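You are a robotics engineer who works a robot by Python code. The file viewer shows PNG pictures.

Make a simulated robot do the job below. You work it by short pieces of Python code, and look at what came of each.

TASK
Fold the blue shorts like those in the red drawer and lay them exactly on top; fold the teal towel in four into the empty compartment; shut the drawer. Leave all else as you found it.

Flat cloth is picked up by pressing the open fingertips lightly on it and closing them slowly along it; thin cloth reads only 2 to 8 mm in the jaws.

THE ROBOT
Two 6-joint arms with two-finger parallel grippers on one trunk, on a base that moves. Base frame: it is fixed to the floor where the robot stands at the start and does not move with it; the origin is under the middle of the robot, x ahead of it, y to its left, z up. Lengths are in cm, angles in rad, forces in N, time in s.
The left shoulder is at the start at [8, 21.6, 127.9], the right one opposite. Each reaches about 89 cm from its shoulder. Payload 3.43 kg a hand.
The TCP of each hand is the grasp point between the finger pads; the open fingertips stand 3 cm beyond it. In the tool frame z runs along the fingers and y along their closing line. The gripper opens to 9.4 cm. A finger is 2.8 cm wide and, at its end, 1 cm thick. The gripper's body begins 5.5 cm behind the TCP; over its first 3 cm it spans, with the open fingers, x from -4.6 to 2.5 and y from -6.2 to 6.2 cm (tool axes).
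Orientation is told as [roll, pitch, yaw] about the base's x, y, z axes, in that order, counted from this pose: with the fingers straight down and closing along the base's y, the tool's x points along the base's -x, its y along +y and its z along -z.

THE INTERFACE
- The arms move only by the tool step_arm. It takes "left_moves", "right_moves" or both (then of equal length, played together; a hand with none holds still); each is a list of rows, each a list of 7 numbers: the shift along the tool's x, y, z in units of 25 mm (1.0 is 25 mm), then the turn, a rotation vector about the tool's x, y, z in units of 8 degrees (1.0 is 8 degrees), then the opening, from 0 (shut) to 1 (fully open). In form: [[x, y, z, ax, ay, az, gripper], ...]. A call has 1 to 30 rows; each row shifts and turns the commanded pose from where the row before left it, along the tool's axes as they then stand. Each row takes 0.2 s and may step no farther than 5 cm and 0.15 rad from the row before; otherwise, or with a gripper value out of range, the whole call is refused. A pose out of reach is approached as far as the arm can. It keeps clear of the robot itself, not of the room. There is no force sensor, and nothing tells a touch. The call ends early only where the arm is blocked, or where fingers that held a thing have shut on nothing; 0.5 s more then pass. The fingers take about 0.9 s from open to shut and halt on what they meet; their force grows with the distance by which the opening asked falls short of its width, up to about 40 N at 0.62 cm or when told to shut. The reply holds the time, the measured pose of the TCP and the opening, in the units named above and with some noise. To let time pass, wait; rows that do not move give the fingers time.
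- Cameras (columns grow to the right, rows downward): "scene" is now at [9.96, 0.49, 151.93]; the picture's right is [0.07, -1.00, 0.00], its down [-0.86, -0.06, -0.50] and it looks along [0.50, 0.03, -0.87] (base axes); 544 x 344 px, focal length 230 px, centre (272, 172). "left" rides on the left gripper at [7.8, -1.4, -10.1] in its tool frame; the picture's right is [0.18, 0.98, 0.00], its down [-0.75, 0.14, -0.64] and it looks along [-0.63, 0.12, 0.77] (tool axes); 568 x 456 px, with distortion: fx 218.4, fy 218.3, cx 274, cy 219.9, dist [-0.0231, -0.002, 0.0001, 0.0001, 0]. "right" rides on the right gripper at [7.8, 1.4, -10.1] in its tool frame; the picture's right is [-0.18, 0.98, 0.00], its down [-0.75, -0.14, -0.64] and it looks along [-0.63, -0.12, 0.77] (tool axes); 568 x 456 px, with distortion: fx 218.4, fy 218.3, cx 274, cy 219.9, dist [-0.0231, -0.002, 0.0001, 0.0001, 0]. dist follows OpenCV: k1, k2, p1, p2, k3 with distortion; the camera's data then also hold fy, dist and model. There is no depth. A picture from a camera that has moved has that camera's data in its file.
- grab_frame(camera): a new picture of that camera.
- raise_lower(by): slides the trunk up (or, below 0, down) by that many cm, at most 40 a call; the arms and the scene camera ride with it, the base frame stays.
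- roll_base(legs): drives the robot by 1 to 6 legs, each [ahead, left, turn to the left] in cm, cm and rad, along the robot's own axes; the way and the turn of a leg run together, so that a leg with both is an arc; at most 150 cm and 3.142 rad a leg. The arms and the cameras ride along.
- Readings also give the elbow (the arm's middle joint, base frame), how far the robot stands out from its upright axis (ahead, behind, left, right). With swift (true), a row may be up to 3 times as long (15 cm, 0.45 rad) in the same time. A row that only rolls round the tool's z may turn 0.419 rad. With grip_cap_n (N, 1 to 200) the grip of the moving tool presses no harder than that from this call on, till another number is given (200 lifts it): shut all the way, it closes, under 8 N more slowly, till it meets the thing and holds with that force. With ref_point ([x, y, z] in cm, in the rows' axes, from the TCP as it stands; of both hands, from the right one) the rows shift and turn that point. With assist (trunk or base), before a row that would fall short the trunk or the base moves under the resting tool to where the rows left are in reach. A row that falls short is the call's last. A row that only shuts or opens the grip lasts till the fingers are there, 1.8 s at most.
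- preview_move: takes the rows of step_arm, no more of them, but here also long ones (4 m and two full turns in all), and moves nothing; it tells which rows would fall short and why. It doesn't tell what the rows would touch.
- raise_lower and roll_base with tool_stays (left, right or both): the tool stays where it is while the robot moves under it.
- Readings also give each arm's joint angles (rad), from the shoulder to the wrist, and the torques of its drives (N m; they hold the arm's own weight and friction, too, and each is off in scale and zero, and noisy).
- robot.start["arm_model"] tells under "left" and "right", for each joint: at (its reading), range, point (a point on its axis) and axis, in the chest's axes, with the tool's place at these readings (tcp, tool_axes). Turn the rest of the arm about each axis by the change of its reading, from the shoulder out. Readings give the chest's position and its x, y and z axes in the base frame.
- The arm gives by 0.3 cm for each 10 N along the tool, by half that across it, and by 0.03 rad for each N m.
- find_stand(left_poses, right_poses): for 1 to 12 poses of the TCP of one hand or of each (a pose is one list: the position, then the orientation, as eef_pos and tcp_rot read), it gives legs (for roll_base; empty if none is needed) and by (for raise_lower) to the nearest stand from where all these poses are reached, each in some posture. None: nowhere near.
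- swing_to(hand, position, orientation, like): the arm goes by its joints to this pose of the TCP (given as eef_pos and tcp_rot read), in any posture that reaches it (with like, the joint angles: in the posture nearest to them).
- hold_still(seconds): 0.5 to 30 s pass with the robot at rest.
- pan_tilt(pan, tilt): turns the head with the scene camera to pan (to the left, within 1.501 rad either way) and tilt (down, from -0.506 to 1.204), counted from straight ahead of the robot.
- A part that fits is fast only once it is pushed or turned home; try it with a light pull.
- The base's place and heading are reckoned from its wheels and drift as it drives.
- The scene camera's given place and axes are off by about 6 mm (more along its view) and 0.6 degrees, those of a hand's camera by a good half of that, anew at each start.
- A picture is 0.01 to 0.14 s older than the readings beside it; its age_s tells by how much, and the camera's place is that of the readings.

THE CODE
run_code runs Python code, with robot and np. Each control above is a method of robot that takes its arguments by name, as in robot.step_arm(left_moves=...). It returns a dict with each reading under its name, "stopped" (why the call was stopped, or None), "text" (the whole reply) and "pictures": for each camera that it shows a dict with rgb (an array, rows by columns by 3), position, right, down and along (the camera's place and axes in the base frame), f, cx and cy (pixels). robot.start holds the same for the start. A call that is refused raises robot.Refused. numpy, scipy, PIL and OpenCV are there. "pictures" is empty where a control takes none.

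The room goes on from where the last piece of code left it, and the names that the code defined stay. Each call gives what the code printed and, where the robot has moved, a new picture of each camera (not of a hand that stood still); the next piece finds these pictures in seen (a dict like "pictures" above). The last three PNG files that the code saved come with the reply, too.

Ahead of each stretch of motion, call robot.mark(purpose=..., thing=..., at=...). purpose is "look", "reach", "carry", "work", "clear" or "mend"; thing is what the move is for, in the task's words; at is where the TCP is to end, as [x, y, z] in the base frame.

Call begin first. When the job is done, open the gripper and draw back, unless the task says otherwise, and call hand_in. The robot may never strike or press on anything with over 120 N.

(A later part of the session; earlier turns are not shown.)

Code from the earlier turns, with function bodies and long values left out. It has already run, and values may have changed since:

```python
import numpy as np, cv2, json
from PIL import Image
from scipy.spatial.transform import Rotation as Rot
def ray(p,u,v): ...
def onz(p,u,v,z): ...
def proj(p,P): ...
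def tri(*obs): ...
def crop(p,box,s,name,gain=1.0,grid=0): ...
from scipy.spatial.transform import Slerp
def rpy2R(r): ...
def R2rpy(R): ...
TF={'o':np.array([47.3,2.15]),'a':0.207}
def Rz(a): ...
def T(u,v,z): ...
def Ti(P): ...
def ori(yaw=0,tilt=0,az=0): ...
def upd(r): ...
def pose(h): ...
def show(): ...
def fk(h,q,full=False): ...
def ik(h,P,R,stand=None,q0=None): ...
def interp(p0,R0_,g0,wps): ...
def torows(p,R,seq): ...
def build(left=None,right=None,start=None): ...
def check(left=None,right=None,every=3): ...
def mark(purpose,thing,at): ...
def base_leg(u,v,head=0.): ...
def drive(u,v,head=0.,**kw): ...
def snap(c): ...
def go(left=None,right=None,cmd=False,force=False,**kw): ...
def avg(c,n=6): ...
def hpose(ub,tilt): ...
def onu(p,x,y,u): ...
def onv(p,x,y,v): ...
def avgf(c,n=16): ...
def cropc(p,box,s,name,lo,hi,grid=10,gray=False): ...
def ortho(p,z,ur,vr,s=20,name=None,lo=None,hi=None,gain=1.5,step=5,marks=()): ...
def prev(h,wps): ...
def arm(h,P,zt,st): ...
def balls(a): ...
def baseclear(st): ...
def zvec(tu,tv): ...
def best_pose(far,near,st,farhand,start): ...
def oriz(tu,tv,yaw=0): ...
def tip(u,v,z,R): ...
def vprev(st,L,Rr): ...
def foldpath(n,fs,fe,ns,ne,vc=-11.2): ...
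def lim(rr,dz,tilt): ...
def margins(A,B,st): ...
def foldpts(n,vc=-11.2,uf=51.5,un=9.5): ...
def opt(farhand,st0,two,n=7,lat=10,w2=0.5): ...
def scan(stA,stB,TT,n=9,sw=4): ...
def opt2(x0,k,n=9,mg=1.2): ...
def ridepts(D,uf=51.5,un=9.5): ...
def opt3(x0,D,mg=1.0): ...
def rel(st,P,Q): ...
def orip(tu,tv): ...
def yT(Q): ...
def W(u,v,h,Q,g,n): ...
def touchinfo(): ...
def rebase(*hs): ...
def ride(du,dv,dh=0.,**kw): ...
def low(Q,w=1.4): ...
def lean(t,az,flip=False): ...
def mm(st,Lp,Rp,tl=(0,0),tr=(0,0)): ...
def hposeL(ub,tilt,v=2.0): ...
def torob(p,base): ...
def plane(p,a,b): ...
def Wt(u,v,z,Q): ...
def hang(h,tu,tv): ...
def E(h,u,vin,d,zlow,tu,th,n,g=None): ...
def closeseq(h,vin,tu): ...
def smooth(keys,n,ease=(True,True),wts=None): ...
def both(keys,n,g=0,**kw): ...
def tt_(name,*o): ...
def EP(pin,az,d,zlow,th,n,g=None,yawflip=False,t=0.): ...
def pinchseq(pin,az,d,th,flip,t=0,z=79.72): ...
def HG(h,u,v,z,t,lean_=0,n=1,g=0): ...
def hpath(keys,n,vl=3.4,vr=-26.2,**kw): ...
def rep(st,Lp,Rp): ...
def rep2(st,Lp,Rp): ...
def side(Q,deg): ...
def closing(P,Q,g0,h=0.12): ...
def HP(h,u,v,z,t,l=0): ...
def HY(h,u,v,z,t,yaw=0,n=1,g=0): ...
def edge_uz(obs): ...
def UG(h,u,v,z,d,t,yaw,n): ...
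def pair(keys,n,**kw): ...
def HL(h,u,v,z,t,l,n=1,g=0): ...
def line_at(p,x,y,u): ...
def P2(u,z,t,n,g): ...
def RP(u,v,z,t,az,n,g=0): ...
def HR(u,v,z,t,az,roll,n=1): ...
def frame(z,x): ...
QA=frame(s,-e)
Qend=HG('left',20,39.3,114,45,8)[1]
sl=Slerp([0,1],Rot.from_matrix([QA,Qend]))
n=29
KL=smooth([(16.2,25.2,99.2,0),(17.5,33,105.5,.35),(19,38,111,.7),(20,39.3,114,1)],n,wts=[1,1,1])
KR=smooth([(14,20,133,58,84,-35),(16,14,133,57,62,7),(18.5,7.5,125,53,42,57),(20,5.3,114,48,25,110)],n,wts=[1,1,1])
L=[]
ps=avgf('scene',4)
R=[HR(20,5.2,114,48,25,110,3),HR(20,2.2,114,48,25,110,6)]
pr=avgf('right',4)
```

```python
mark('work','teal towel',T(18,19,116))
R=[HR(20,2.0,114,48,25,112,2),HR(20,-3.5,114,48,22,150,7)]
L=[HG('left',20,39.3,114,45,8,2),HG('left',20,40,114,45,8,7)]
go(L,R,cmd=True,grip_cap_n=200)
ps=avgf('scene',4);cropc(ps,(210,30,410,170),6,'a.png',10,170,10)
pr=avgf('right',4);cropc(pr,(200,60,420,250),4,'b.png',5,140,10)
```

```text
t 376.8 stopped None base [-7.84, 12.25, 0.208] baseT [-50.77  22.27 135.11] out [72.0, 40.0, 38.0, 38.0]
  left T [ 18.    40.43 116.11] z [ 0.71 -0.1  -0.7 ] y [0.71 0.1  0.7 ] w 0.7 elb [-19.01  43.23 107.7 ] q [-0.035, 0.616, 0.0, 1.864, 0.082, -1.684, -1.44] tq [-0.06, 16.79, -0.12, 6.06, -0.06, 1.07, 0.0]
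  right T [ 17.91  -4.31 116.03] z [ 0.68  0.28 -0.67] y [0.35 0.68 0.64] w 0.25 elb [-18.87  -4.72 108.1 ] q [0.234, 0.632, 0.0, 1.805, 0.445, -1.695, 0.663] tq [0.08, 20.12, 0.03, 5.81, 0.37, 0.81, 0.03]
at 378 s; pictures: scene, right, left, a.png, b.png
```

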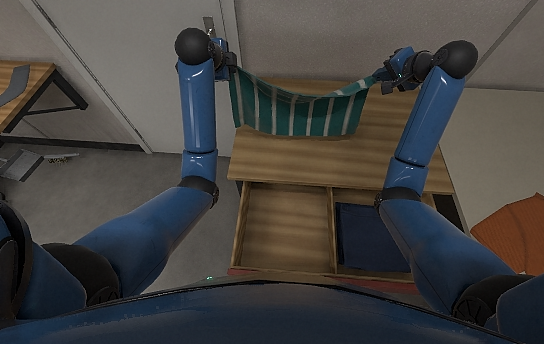

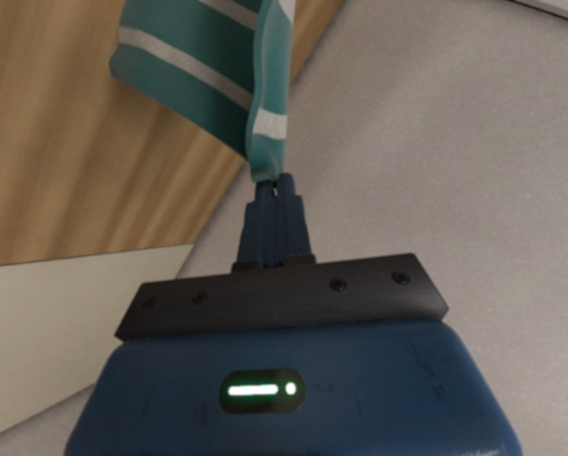

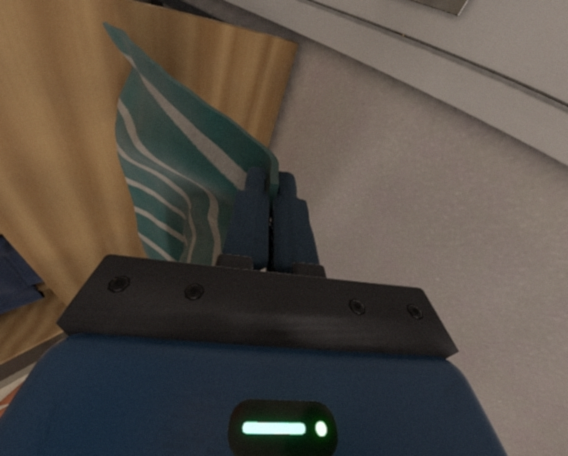

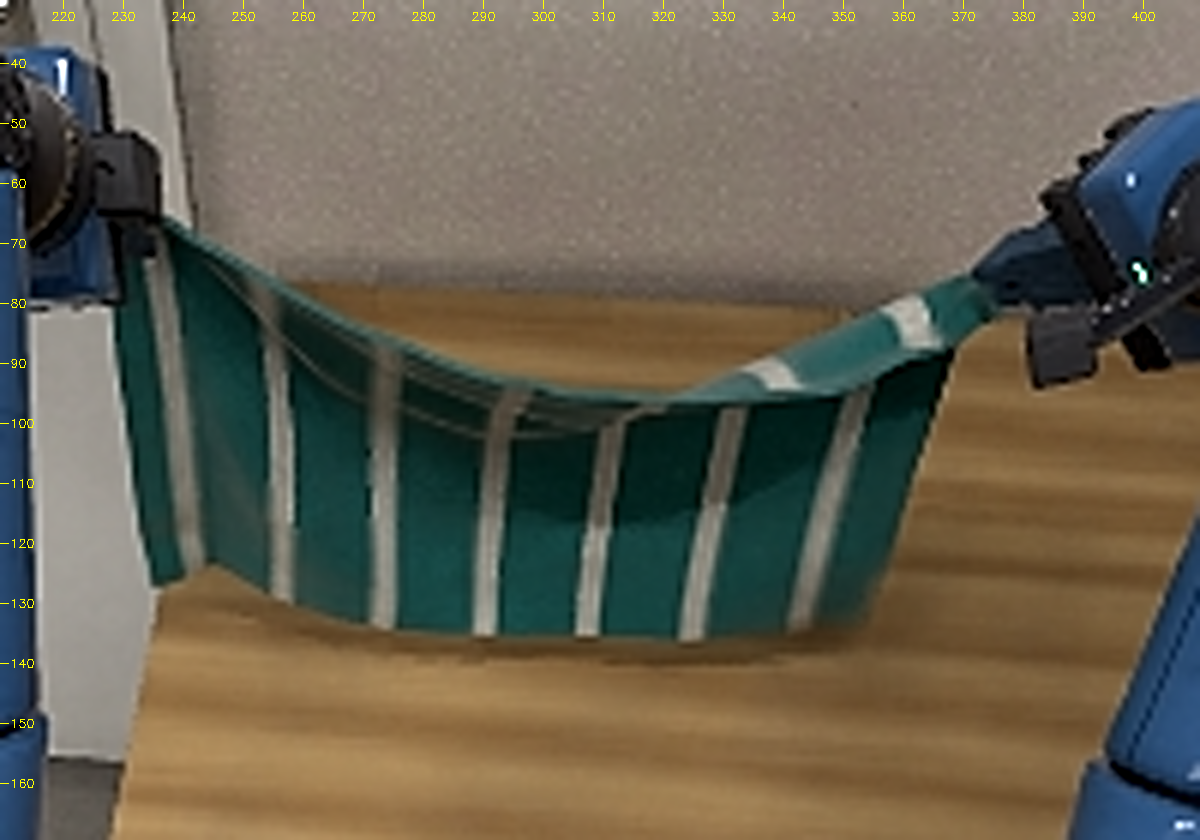

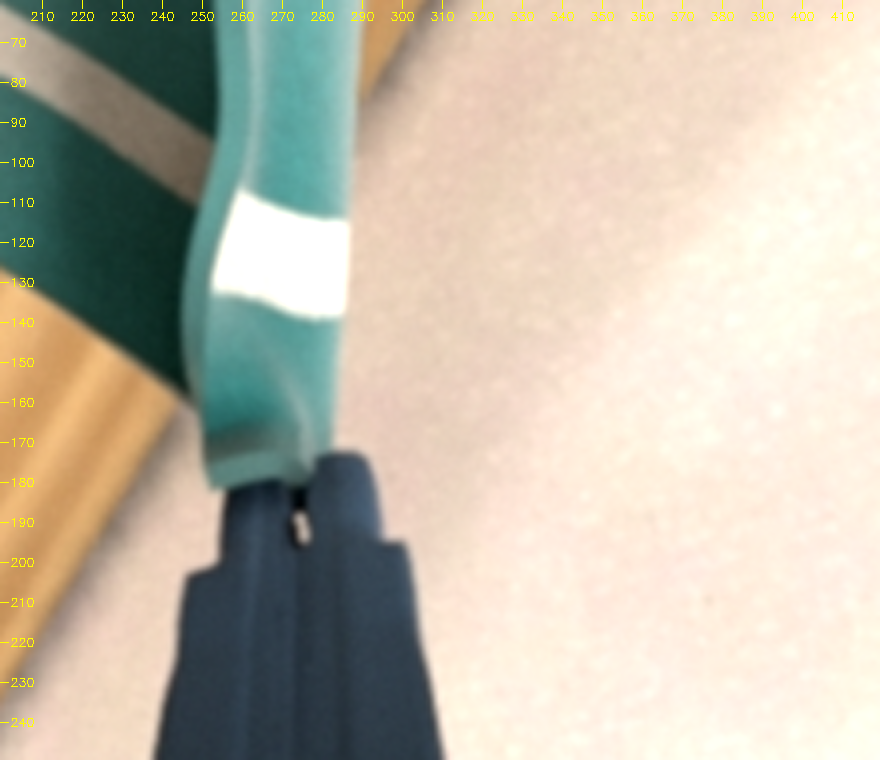

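```python
pl=avgf('left',4)
tt_('D',(pl,103,21),(ps,235,127.5));tt_('C',(pr,110,72),(ps,353.5,134))
print('stripes',[Ti(onu(ps,x,y,21))[1] if False else onu(ps,x,y,21).round(1) for x,y in[(241.5,124),(256.5,129),(273.5,134),(290,135),(307.5,135),(324.5,136),(342.5,134)]])
def tpath(keys,n,**kw):
    """keys: u,z,vl,vr,tilt_l,tilt_r,az_r,roll_r,du_r,dz_r"""
    K=np.array(keys,float);w=np.linalg.norm(np.diff(K[:,:2],axis=0),axis=1)+0.25*abs(np.diff(K[:,7]))+0.2*abs(np.diff(K[:,4]))
    L=[];R=[]
    for u,z,a,b,tl,tr,az,ro,du,dz in smooth(keys,n,wts=w,**kw):
        L.append(HG('left',u,a,z,tl,6));R.append(HR(u+du,b,z+dz,tr,az,ro))
    return L,R
L,R=tpath([(20,114,40,-3.5,45,48,22,150,0,0),(21,112,39.8,-6.6,45,48,22,255,0,0)],17)
check(L,R,6)
```

```text
D [18.59 42.48 88.48] [0.43, 0.43]
C [20.16 -5.19 87.27] [0.11, 0.11]
stripes [array([21. , 39.9, 88.4]), array([21. , 33.9, 85.9]), array([21. , 26.9, 83.4]), array([21. , 20. , 83.4]), array([21. , 12.7, 84. ]), array([21. ,  5.7, 84. ]), array([21. , -1.2, 86. ])]
left rows 17 max step 0.24 max turn 0.038
   5 [ 18.2   40.16 115.47] err 0.00 q [-0.05  0.61  1.85  0.04 -1.67 -1.46] elb [-19.15  42.76 107.56] wr [  3.71  41.67 129.88]
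   11 [ 18.63  40.07 114.61] err 0.00 q [-0.05  0.6   1.83  0.04 -1.64 -1.46] elb [-19.36  42.73 107.38] wr [  4.14  41.59 129.03]
   16 [ 18.88  40.02 114.11] err 0.00 q [-0.06  0.6   1.82  0.04 -1.62 -1.46] elb [-19.47  42.72 107.28] wr [  4.39  41.54 128.53]
right rows 17 max step 0.27 max turn 0.131
   5 [ 18.25  -5.33 115.36] err 0.00 q [ 0.25  0.63  1.78  0.46 -1.67  1.23] elb [-19.13  -5.18 107.94] wr [  4.13 -11.04 129.08]
   11 [ 18.68  -6.66 114.51] err 0.00 q [ 0.28  0.63  1.75  0.47 -1.64  1.98] elb [-19.27  -5.75 107.96] wr [  4.56 -12.37 128.22]
   16 [ 18.93  -7.44 114.01] err 0.00 q [ 0.29  0.63  1.72  0.48 -1.63  2.42] elb [-19.33  -6.08 107.98] wr [  4.81 -13.14 127.72]
every row is in reach
at 380 s; pictures: scene
```

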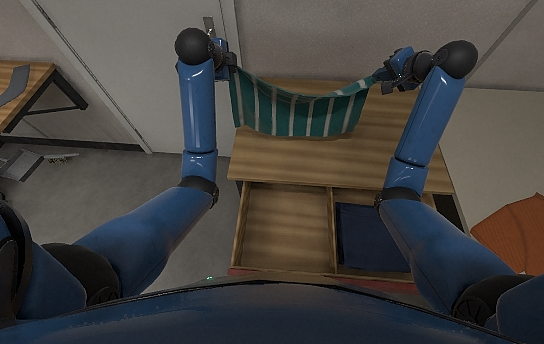

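```python
mark('work','teal towel',T(19,16.5,114))
go(L,R,cmd=True)
ps=avgf('scene',4);cropc(ps,(210,30,410,170),6,'a.png',10,170,10)
pr=avgf('right',4);cropc(pr,(160,0,420,250),4,'b.png',5,140,10)
```

```text
t 383.5 stopped None base [-7.84, 12.25, 0.208] baseT [-50.76  22.27 135.11] out [73.0, 40.0, 38.0, 41.0]
  left T [ 18.96  40.14 114.21] z [ 0.71 -0.08 -0.7 ] y [0.71 0.08 0.7 ] w 0.7 elb [-19.41  42.8  107.4 ] q [-0.052, 0.604, 0.0, 1.813, 0.045, -1.628, -1.459] tq [0.29, 17.06, -0.06, 6.21, -0.08, 1.07, -0.02]
  right T [ 18.84  -7.4  114.1 ] z [ 0.69  0.28 -0.67] y [ 0.52 -0.83  0.19] w 0.25 elb [-19.35  -6.05 108.  ] q [0.291, 0.628, 0.0, 1.728, 0.482, -1.634, 2.424] tq [0.06, 20.61, 0.04, 5.91, 0.29, 0.82, 0.03]
at 384 s; pictures: scene, right, left, a.png, b.png
```

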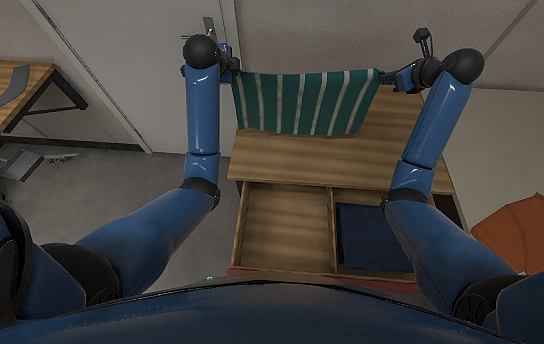

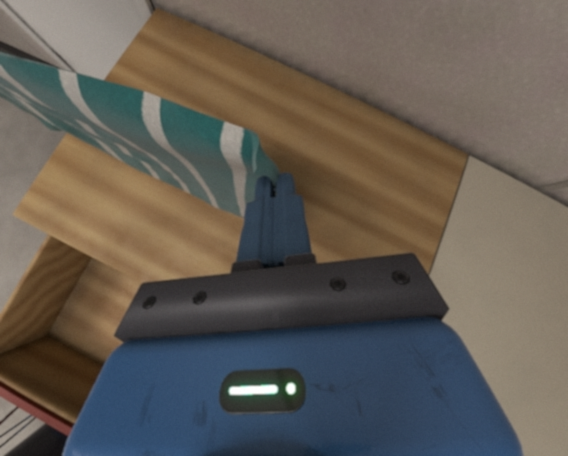

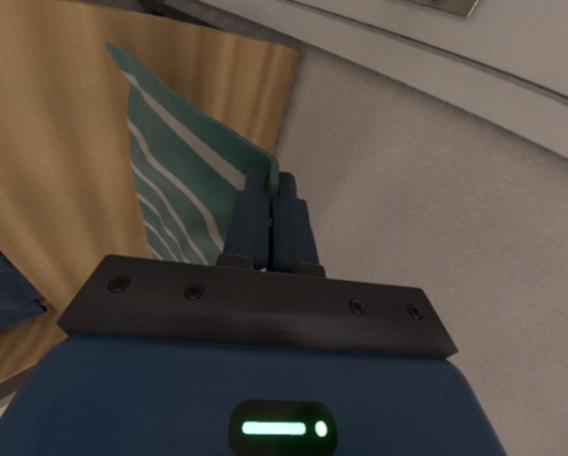

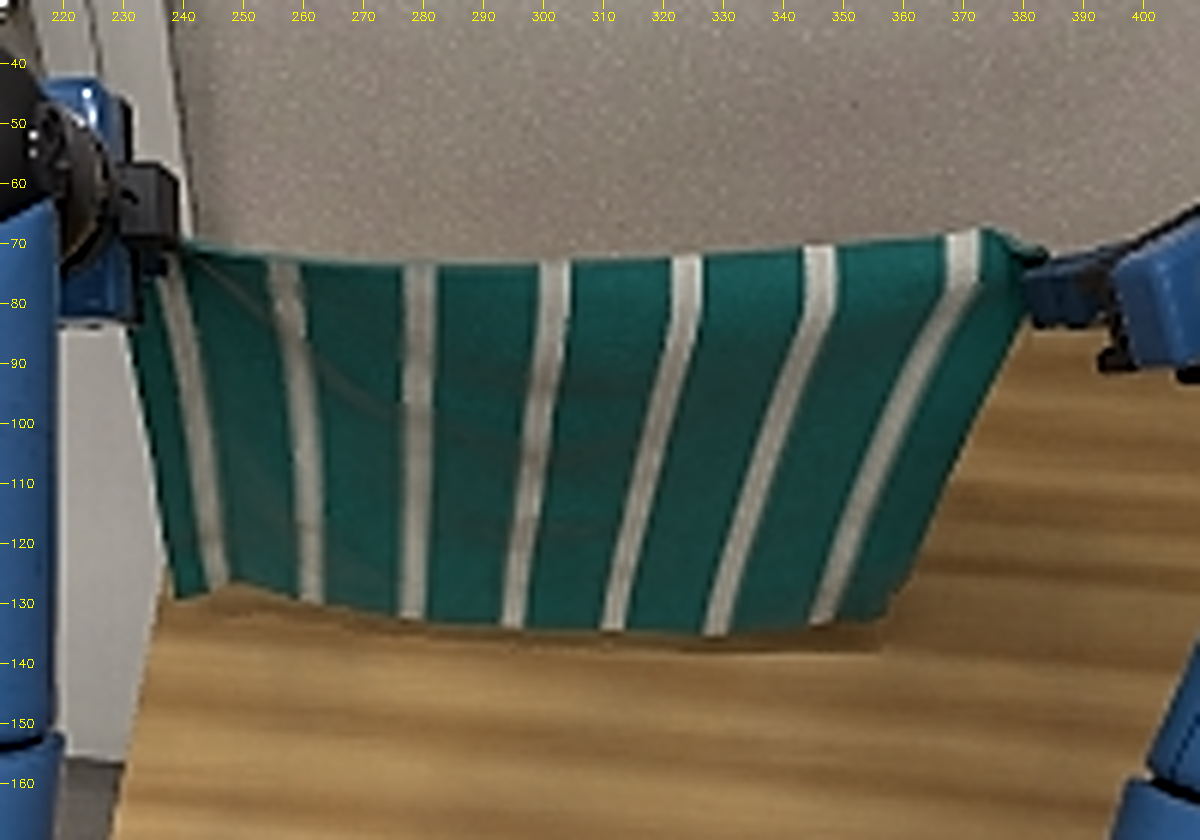

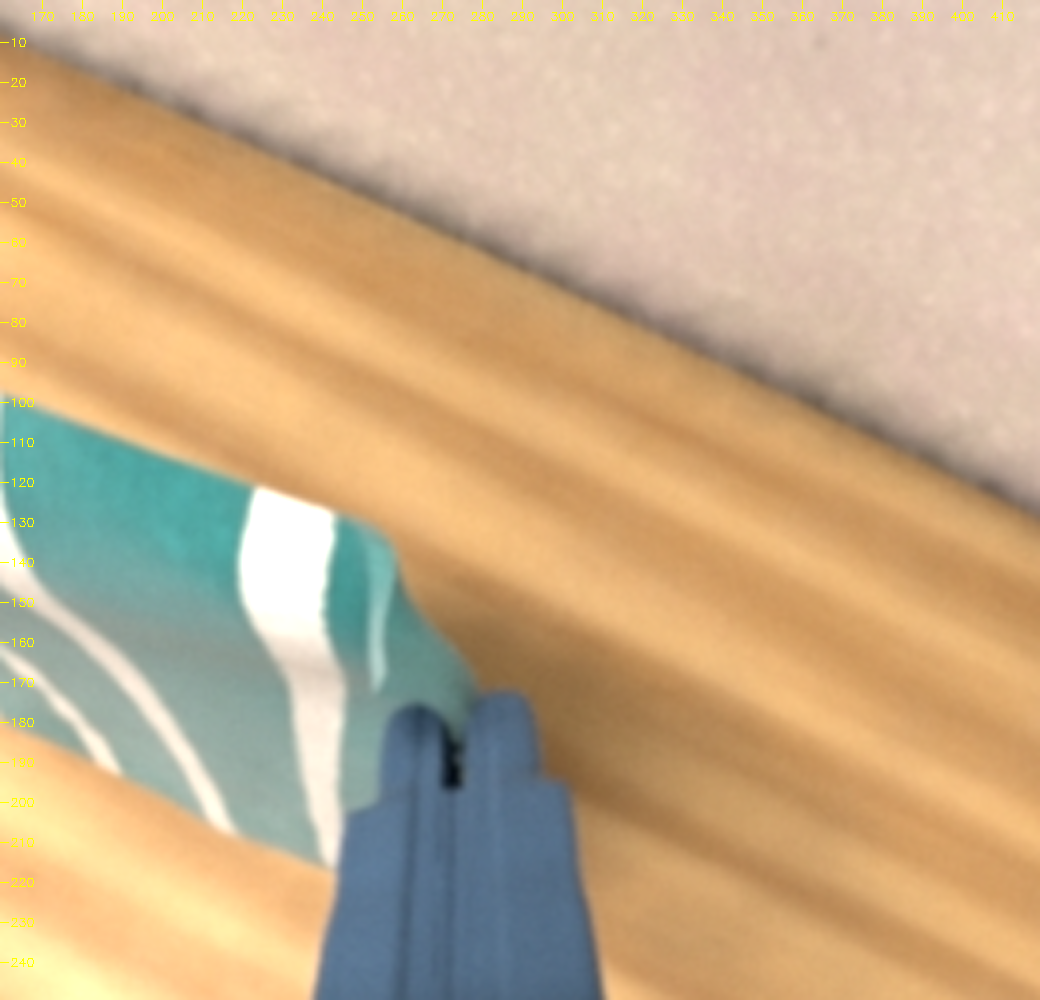

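```python
mark('work','teal towel',T(4,15,104))
a,b=38.3,-8.1
L,R=tpath([(21,112,39.8,-6.6,45,48,22,255,0,0),(21,107.5,a,b,44,47,22,255,0,1),(18,104.3,a,b,43,46,22,255,0,1),(12,102.4,a,b,42,45,23,255,0,1),(6,101.3,a,b,41,44,24,255,0,1)],13)
go(L,R,cmd=True)
ps=avgf('scene',6);pl=avgf('left',6);pr=avgf('right',6)
Image.fromarray(np.vstack([ortho(p,80.4,(-6,26),(-16,48),12,None,10,150) for p in (ps,pl,pr)])).save('a.png')
```

```text
t 387.5 stopped None base [-7.84, 12.25, 0.208] baseT [-50.79  22.29 135.11] out [58.0, 40.0, 38.0, 43.0]
  left T [  4.12  38.7  103.61] z [ 0.65 -0.08 -0.75] y [0.76 0.07 0.65] w 0.7 elb [-34.59  43.03  99.7 ] q [-0.112, 0.131, 0.0, 2.208, 0.009, -1.618, -1.422] tq [0.16, 9.98, -0.1, 6.95, -0.13, 0.87, 0.03]
  right T [  3.95  -8.97 104.57] z [ 0.63  0.28 -0.72] y [ 0.56 -0.81  0.18] w 0.25 elb [-32.49  -3.9  100.5 ] q [0.438, 0.211, 0.0, 2.108, 0.555, -1.726, 2.288] tq [-0.47, 13.23, 0.12, 6.07, 0.36, 0.82, 0.04]
at 388 s; pictures: scene, right, left, a.png
```

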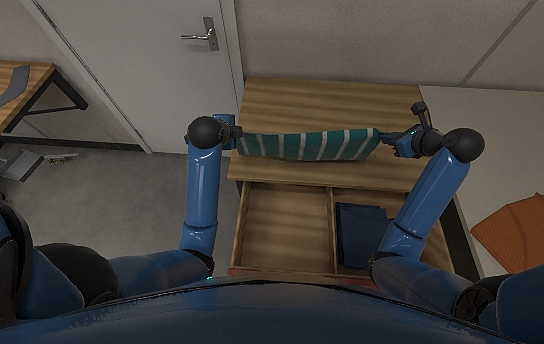

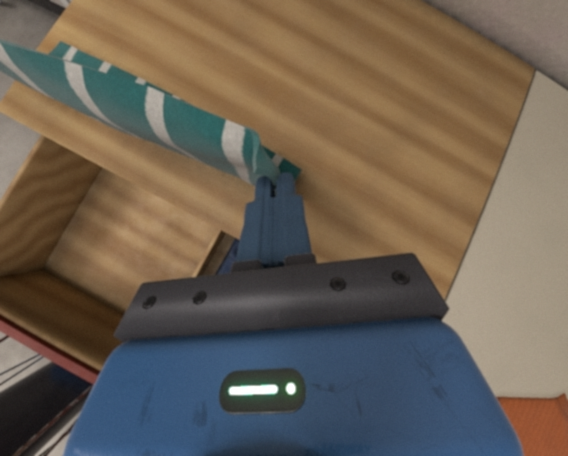

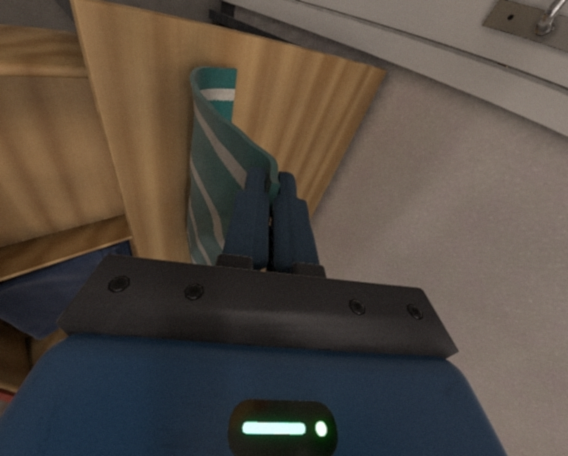

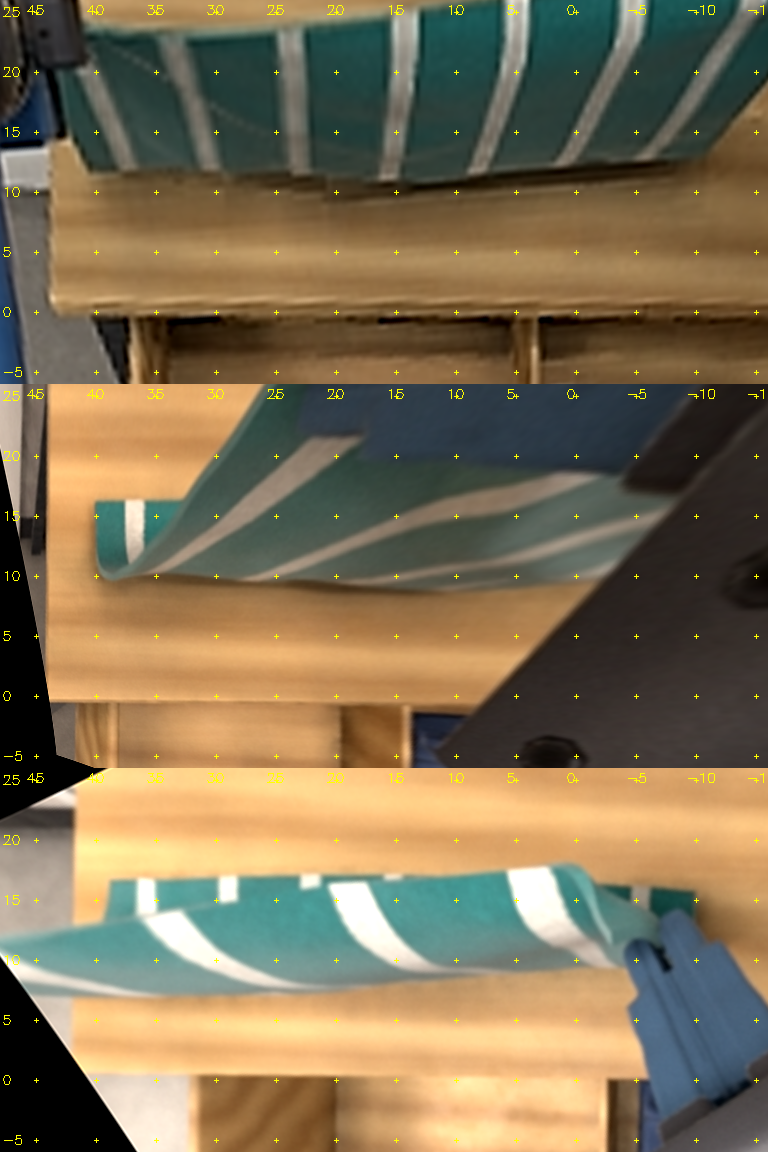

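```python
mark('work','teal towel',T(1,15,92))
L,R=tpath([(6,101.3,a,b,41,44,24,255,0,1),(0.9,101.2,a,b,40,43,24,255,1.1,1),(-1.8,97,a,b,37,40,26,256,0.6,0.9),(-3.3,93.2,a,b,33,37,29,258,0.2,0.7),(-1.5,90.8,a,b,28,33,33,262,0,0.5),(2.5,89.2,a,b,22,28,38,268,0,0.3)],15)
check(L,R,5)
go(L,R,cmd=True)
ps=avgf('scene',6);pl=avgf('left',6);pr=avgf('right',6)
Image.fromarray(np.vstack([ortho(p,80.4,(-10,22),(-16,48),12,None,10,150) for p in (ps,pl,pr)])).save('a.png')
```

```text
left rows 15 max step 2.3 max turn 0.043
   4 [ -2.58  38.54 101.83] err 0.00 q [-0.14 -0.04  2.37 -0.   -1.64 -1.4 ] elb [-40.88  43.62  98.76] wr [-15.39  40.22 117.75]
   9 [-3.59 38.57 93.89] err 0.00 q [-0.12 -0.09  2.2   0.03 -1.58 -1.42] elb [-42.64  43.86  98.7 ] wr [-13.62  40.44 111.67]
   14 [ 1.38 38.59 91.97] err 0.00 q [-0.1   0.09  1.96  0.06 -1.66 -1.44] elb [-36.01  43.27  99.37] wr [ -6.3   40.58 110.87]
right rows 15 max step 2.45 max turn 0.041
   4 [ -1.61  -8.93 102.71] err 0.00 q [ 0.5   0.08  2.23  0.57 -1.78  2.24] elb [-36.82  -2.38  99.3 ] wr [-13.98 -14.63 118.03]
   9 [-3.52 -8.99 94.32] err 0.00 q [ 0.5   0.01  2.08  0.52 -1.74  2.11] elb [-39.22  -1.1   98.91] wr [-13.27 -15.06 111.31]
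   14 [ 1.39 -8.97 92.15] err 0.00 q [ 0.41  0.16  1.85  0.43 -1.75  2.17] elb [-34.01  -2.96  99.94] wr [ -6.19 -14.89 110.25]
every row is in reach
t 392.1 stopped None base [-7.85, 12.25, 0.208] baseT [-50.79  22.29 135.11] out [56.0, 40.0, 38.0, 43.0]
  left T [ 1.43 38.76 91.98] z [ 0.37 -0.1  -0.92] y [0.93 0.04 0.37] w 0.7 elb [-35.96  43.32  99.4 ] q [-0.089, 0.093, 0.0, 1.963, 0.07, -1.663, -1.447] tq [0.09, 10.08, -0.18, 7.01, -0.13, 0.67, 0.04]
  right T [ 1.28 -8.99 92.24] z [ 0.37  0.28 -0.88] y [ 0.64 -0.77  0.02] w 0.25 elb [-34.13  -2.95  99.9 ] q [0.41, 0.159, 0.0, 1.862, 0.426, -1.751, 2.173] tq [0.03, 12.35, -0.06, 6.98, 0.49, 0.43, -0.02]
at 393 s; pictures: scene, right, left, a.png
```

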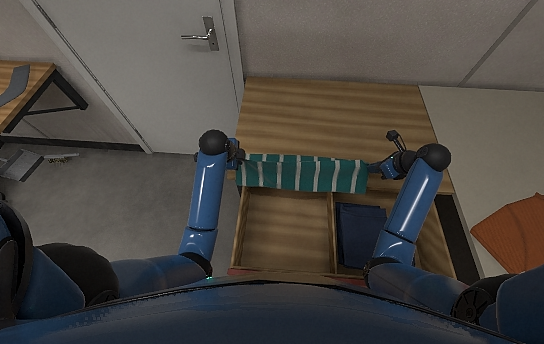

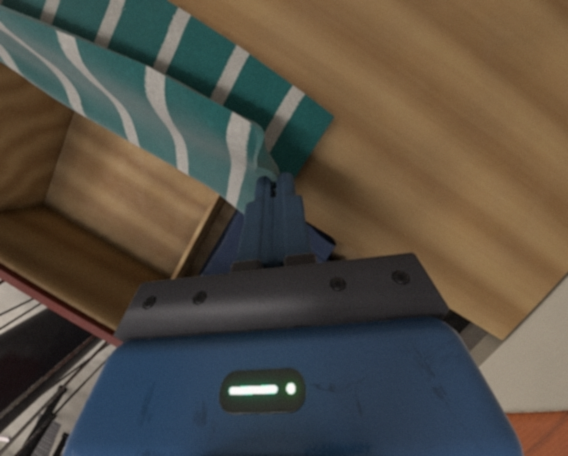

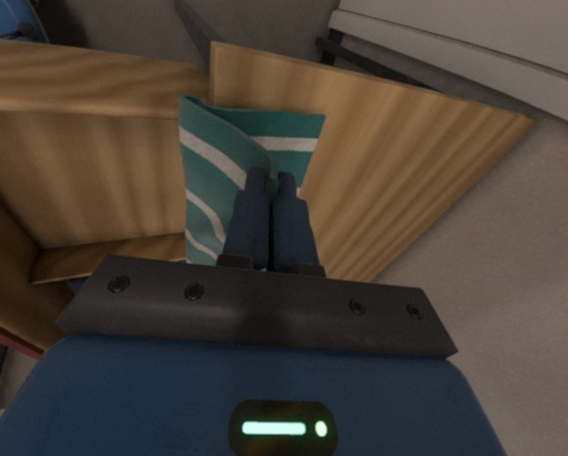

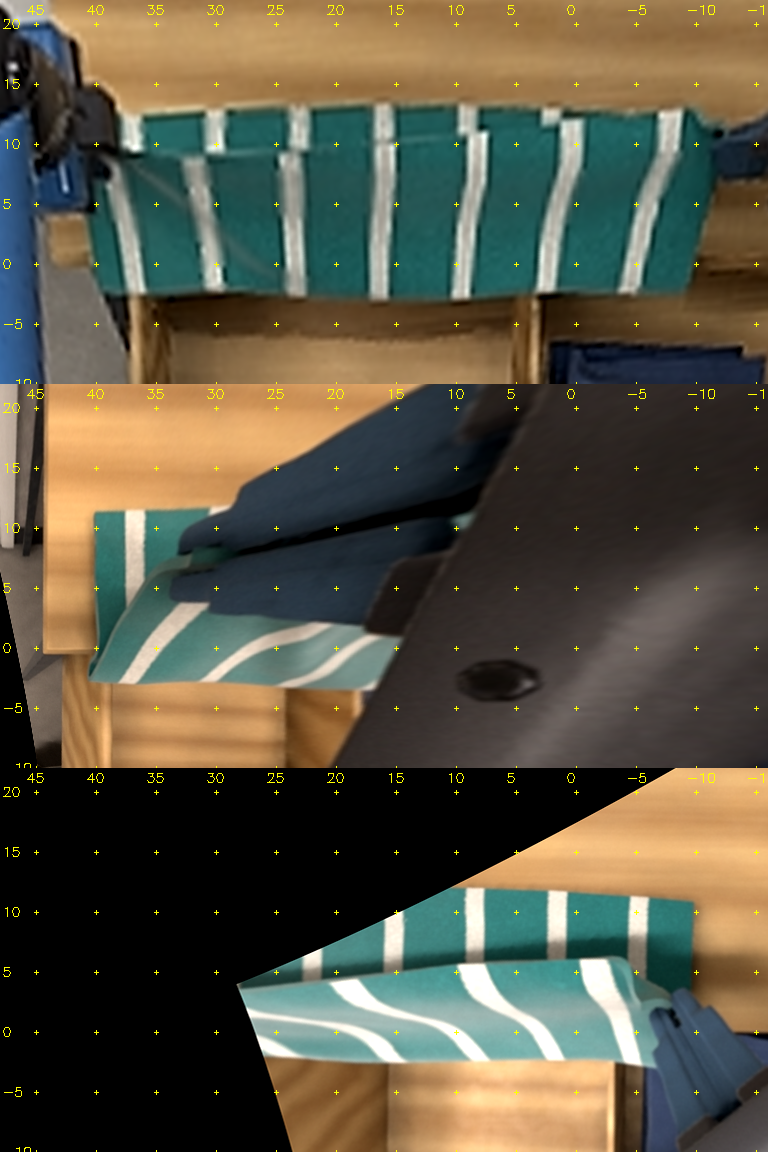

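```python
mark('work','teal towel',T(8.7,15,85))
L,R=tpath([(2.5,89.2,a,b,22,28,38,268,0,0.3),(6.6,86,a,b-0.3,8,27,52,290,0,0),(8.5,82.1,a-0.1,b-0.6,-6,26,64,312,-0.2,-0.3)],9)
go(L,R,cmd=True)
ps=avgf('scene',6);pl=avgf('left',6);pr=avgf('right',6)
ortho(ps,81,(-10,22),(-16,48),16,'a.png',10,150)
```

```text
t 395.2 stopped None base [-7.84, 12.25, 0.208] baseT [-50.78  22.28 135.11] out [66.0, 40.0, 38.0, 47.0]
  left T [ 8.84 38.64 85.16] z [-0.1  -0.11 -0.99] y [ 0.99 -0.01 -0.1 ] w 0.67 elb [-20.98  42.62 106.1 ] q [-0.063, 0.548, 0.0, 1.119, 0.117, -1.765, -1.501] tq [0.64, 16.98, -0.16, 6.39, -0.08, 0.04, 0.03]
  right T [ 7.56 -9.9  84.58] z [ 0.19  0.39 -0.9 ] y [ 0.41 -0.87 -0.29] w 0.25 elb [-25.98  -5.99 103.5 ] q [0.389, 0.415, 0.0, 1.262, 0.447, -1.635, 2.409] tq [0.41, 16.97, 0.15, 7.18, 0.35, 0.07, 0.08]
at 396 s; pictures: scene, right, left, a.png
```

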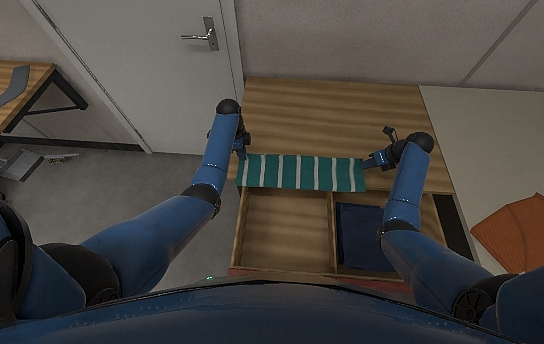

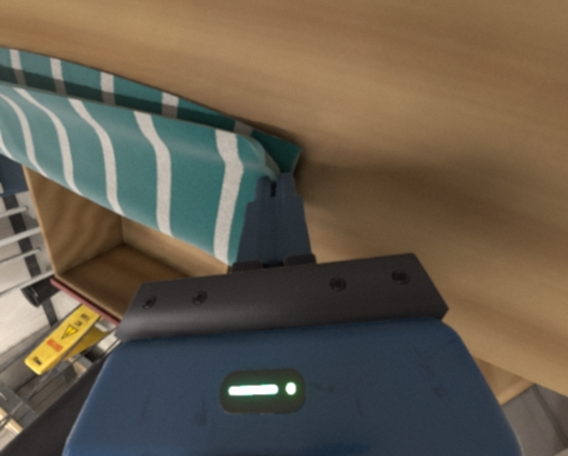

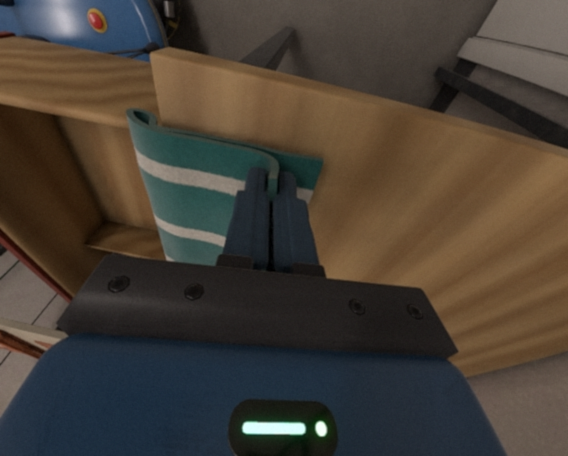

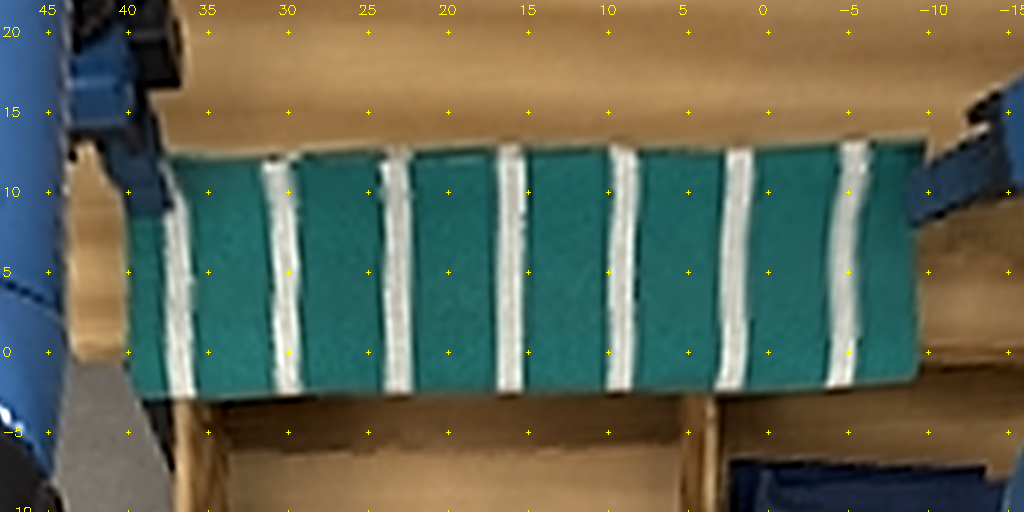

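```python
mark('clear','teal towel',T(12,15,89))
def HRg(u,v,z,t,az,roll,n,g): P,Q,_,_=HR(u,v,z,t,az,roll);return (P,Q,g,n)
L=[HG('left',9.4,38.2,82.1,-4,6,3,0.25),HG('left',12.2,38.2,82.3,4,6,2,0.35),HG('left',14.5,38.4,82.8,10,6,2,0.35),HG('left',15,39,88,16,6,3,0.35)]
R=[HRg(8.1,-9.0,81.8,26,64,312,3,0.22),HRg(8.0,-10.5,82.6,26,64,312,2,0.3),HRg(7.5,-12,84.5,26,64,305,2,0.3),HRg(6.5,-13,88,26,62,285,3,0.3)]
go(L,R,cmd=True)
ps=avgf('scene',8);pl=avgf('left',6);pr=avgf('right',6)
Image.fromarray(np.vstack([ortho(ps,81,(-7,17),(-16,48),16,None,10,150),ortho(pl,81,(-7,17),(-16,48),16,None,10,150),ortho(pr,81,(-7,17),(-16,48),16,None,10,150)])).save('a.png')
```

```text
t 398.6 stopped None base [-7.84, 12.25, 0.208] baseT [-50.79  22.27 135.11] out [69.0, 40.0, 38.0, 51.0]
  left T [14.25 39.46 90.91] z [ 0.27 -0.1  -0.96] y [0.96 0.03 0.27] w 3.25 elb [-22.84  43.01 104.8 ] q [-0.052, 0.485, 0.0, 1.384, 0.089, -1.583, -1.496] tq [-0.09, 16.24, -0.3, 7.74, -0.04, 0.44, 0.04]
  right T [  5.74 -14.19  90.73] z [ 0.2   0.39 -0.9 ] y [ 0.74 -0.66 -0.11] w 2.86 elb [-26.43  -7.63 103.6 ] q [0.483, 0.426, 0.0, 1.436, 0.468, -1.829, 1.974] tq [-0.02, 18.01, 0.07, 6.72, 0.6, 0.18, -0.05]
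at 399 s; pictures: scene, right, left, a.png
```

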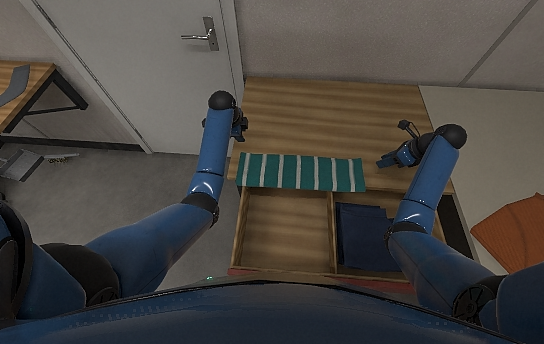

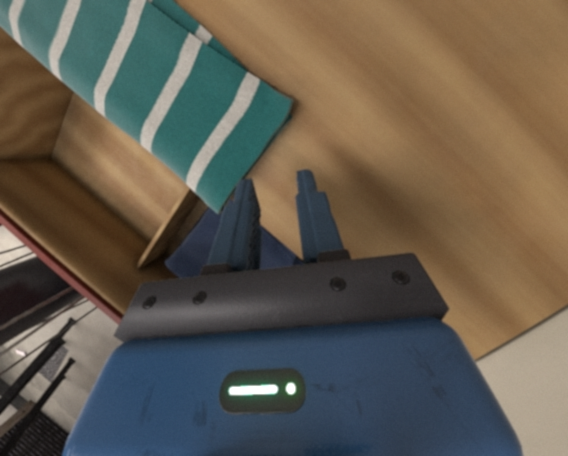

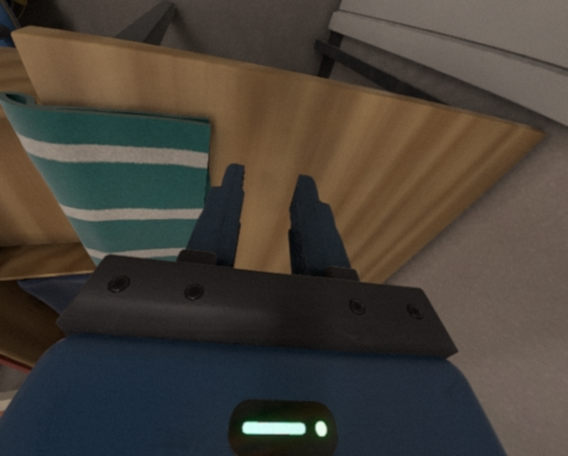

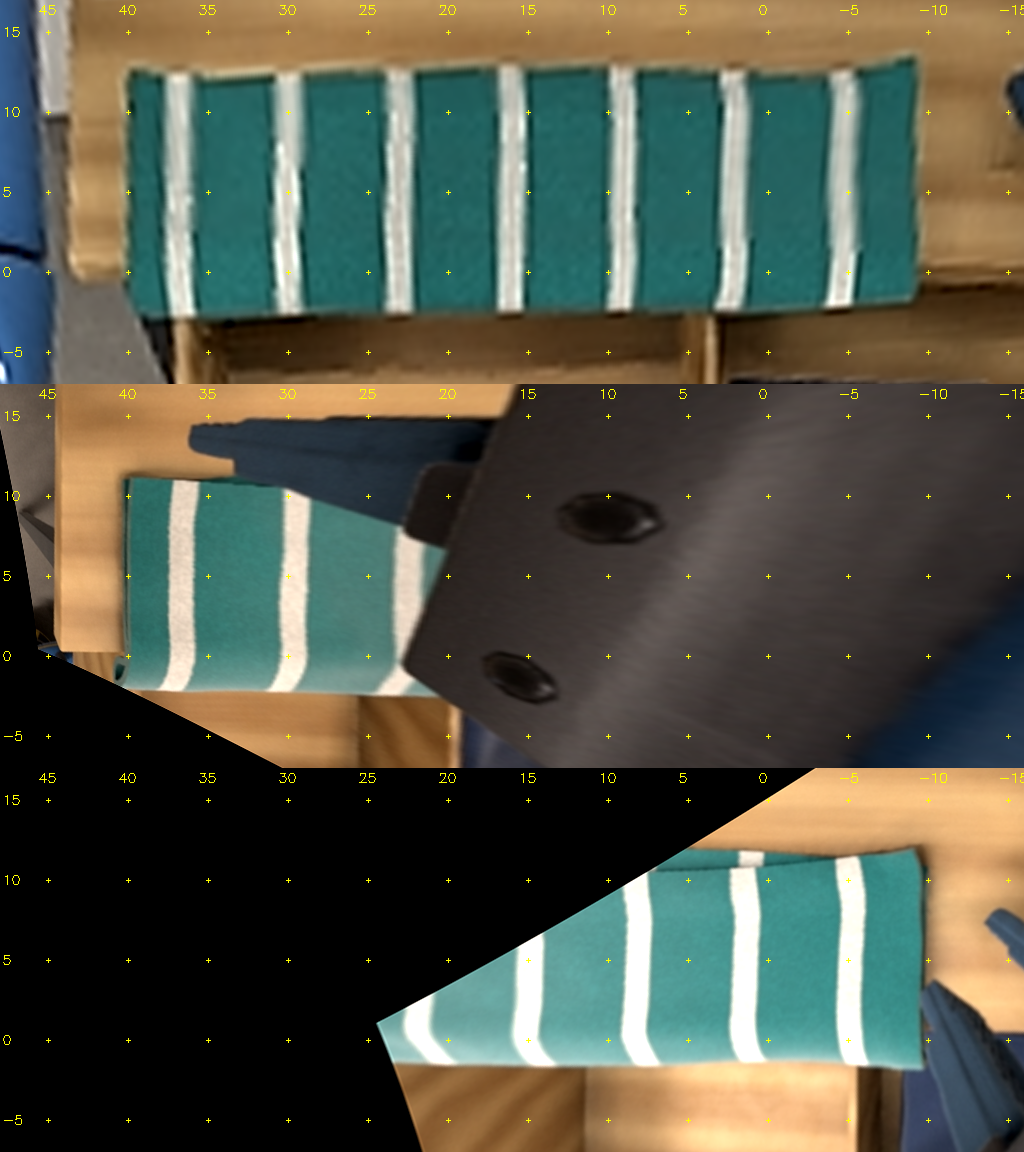

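```python
pin=(4.8,-5.9);d0=5.0
w=EP(pin,-90,d0,80.3,9,1,None,True)
print((Rz(-TF['a'])@w[1]).round(2),Ti(w[0]))
hov=EP(pin,-90,d0,83.5,9,14,None,True)
mark('reach','teal towel',w[0])
R=[hov,EP(pin,-90,d0,80.9,9,3,None,True)]
L=[HG('left',9,47,92,30,3,7,0.5),HY('left',-6,54,93,55,-8,10,0.6)]
check(L,R,5)
```

```text
[[-1.   -0.   -0.  ]
 [-0.    0.99  0.16]
 [-0.    0.16 -0.99]] [ 4.8  -8.87 83.81]
left rows 17 max step 1.75 max turn 0.046
   4 [ 9.43 44.94 93.54] err 0.00 q [ 0.05  0.27  1.75  0.09 -1.58 -1.59] elb [-29.63  44.59 101.23] wr [  0.45  46.21 111.93]
   9 [ 2.72 49.3  94.63] err 0.00 q [ 0.19  0.01  2.05  0.18 -1.44 -1.76] elb [-38.81  44.71  98.95] wr [ -9.73  50.55 110.87]
   14 [-5.25 52.9  94.7 ] err 0.00 q [ 0.46 -0.27  2.23  0.47 -1.22 -2.13] elb [-48.39  41.18  99.22] wr [-20.83  54.89 107.86]
   16 [-8.43 54.34 94.72] err 0.00 q [ 0.61 -0.36  2.25  0.66 -1.18 -2.36] elb [-50.51  38.48  99.91] wr [-25.06  56.68 106.48]
right rows 17 max step 0.87 max turn 0.165
   4 [  5.41 -12.29  89.4 ] err 0.00 q [ 0.42  0.46  1.35  0.4  -1.89  1.17] elb [-24.93  -7.12 104.29] wr [  4.06 -19.97 108.36]
   9 [  5.07 -10.39  88.07] err 0.00 q [ 0.34  0.45  1.35  0.26 -1.9   0.39] elb [-24.65  -5.48 104.08] wr [  5.36 -15.84 107.83]
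   14 [ 4.8  -8.87 86.14] err 0.00 q [ 0.27  0.4   1.39  0.16 -1.83 -0.23] elb [-25.9   -3.78 103.1 ] wr [  4.8  -12.07 106.39]
   16 [ 4.8  -8.87 84.41] err 0.00 q [ 0.27  0.39  1.35  0.15 -1.78 -0.24] elb [-26.03  -3.75 103.03] wr [  4.8  -12.07 104.66]
left hand would fall short: row 17 (row 17: the arm would meet the robot's body; short by 1.9 cm and 0.052 rad; the last pose is in reach with the trunk moved by -10.0 cm; with assist the robot looks for a place from which the rows are in reach)
at 399 s; pictures: scene
```

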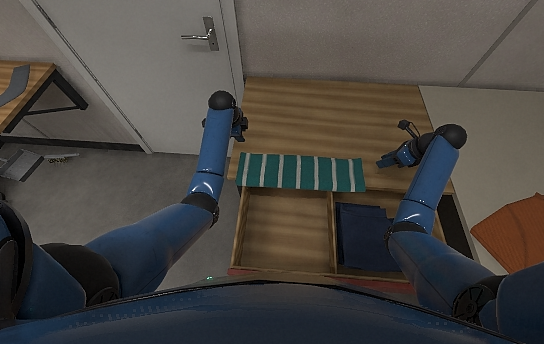

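```python
for zs in (135.1,129):
    for u,v,z,tu,tv in [(4.8,14,95,8,0),(4.6,30,90,14,-10),(4.4,36.3,82.5,14,-15),(4.4,36.3,82.5,20,-12),(4.4,41,83,20,5)]:
        Q=oriz(tu,tv,0);print(zs,(u,v,z,tu,tv),end=' ');rep2((-50.8,22.3,zs),HY('left',2,57,95,42,-5)[:2],(tip(u,v,z,Q),Q))
```

```text
135.1 (4.8, 14, 95, 8, 0) {'Rq6': -1.8} right hand would fall short: row 2 (row 2: joint 5 at its end (1 is at the shoulder); short by 1.4 cm and 0.03
135.1 (4.6, 30, 90, 14, -10) {} every row is in reach
135.1 (4.4, 36.3, 82.5, 14, -15) {'Rreach': 1.3} every row is in reach
135.1 (4.4, 36.3, 82.5, 20, -12) {'Rreach': 3.4} every row is in reach
135.1 (4.4, 41, 83, 20, 5) {} every row is in reach
129 (4.8, 14, 95, 8, 0) {'Rq6': -6.7} right hand would fall short: row 2 (row 2: joint 5 at its end (1 is at the shoulder); short by 8.9 cm and 0.14
129 (4.6, 30, 90, 14, -10) {'Rq6': 0.9} every row is in reach
129 (4.4, 36.3, 82.5, 14, -15) {'Rreach': 3.9} every row is in reach
129 (4.4, 36.3, 82.5, 20, -12) {} every row is in reach
129 (4.4, 41, 83, 20, 5) {} every row is in reach
at 399 s; pictures: scene
```

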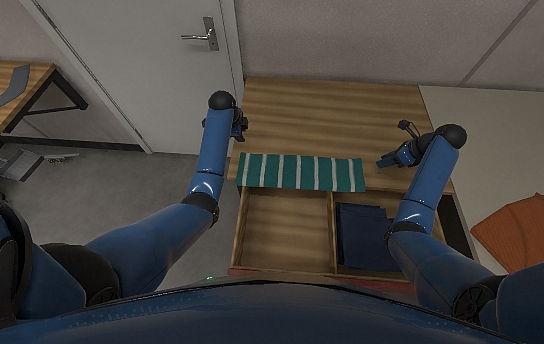

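```python
R=[EP(pin,-90,d0,83.5,9,16,None,True),EP(pin,-90,d0,81.0,9,3,None,True)]
L=[HG('left',11,47,92,28,3,9,0.5),HY('left',2,57,95,42,-5,10,0.6)]
go(L,R,cmd=True)
pr=avgf('right',8);ortho(pr,80.8,(-5,15),(-16,4),30,'a.png',10,150,marks=[pin,(pin[0],pin[1]-d0)])
```

```text
t 403.2 stopped None base [-7.84, 12.25, 0.208] baseT [-50.78  22.28 135.11] out [60.0, 40.0, 46.0, 40.0]
  left T [ 0.06 57.34 97.28] z [ 0.66 -0.06 -0.75] y [ 0.74 -0.06  0.67] w 5.66 elb [-39.45  45.68  98.9 ] q [0.459, 0.007, 0.0, 2.122, 0.363, -1.485, -2.033] tq [0.2, 8.83, -0.21, 6.79, 0.23, 0.95, 0.07]
  right T [ 4.66 -8.9  84.57] z [-0.    0.15 -0.99] y [0.   0.99 0.15] w 5.04 elb [-26.11  -3.71 103.  ] q [0.271, 0.389, 0.0, 1.356, 0.154, -1.787, -0.234] tq [-0.24, 16.78, 0.18, 6.84, 0.19, -0.08, 0.01]
at 403 s; pictures: scene, right, left, a.png
```

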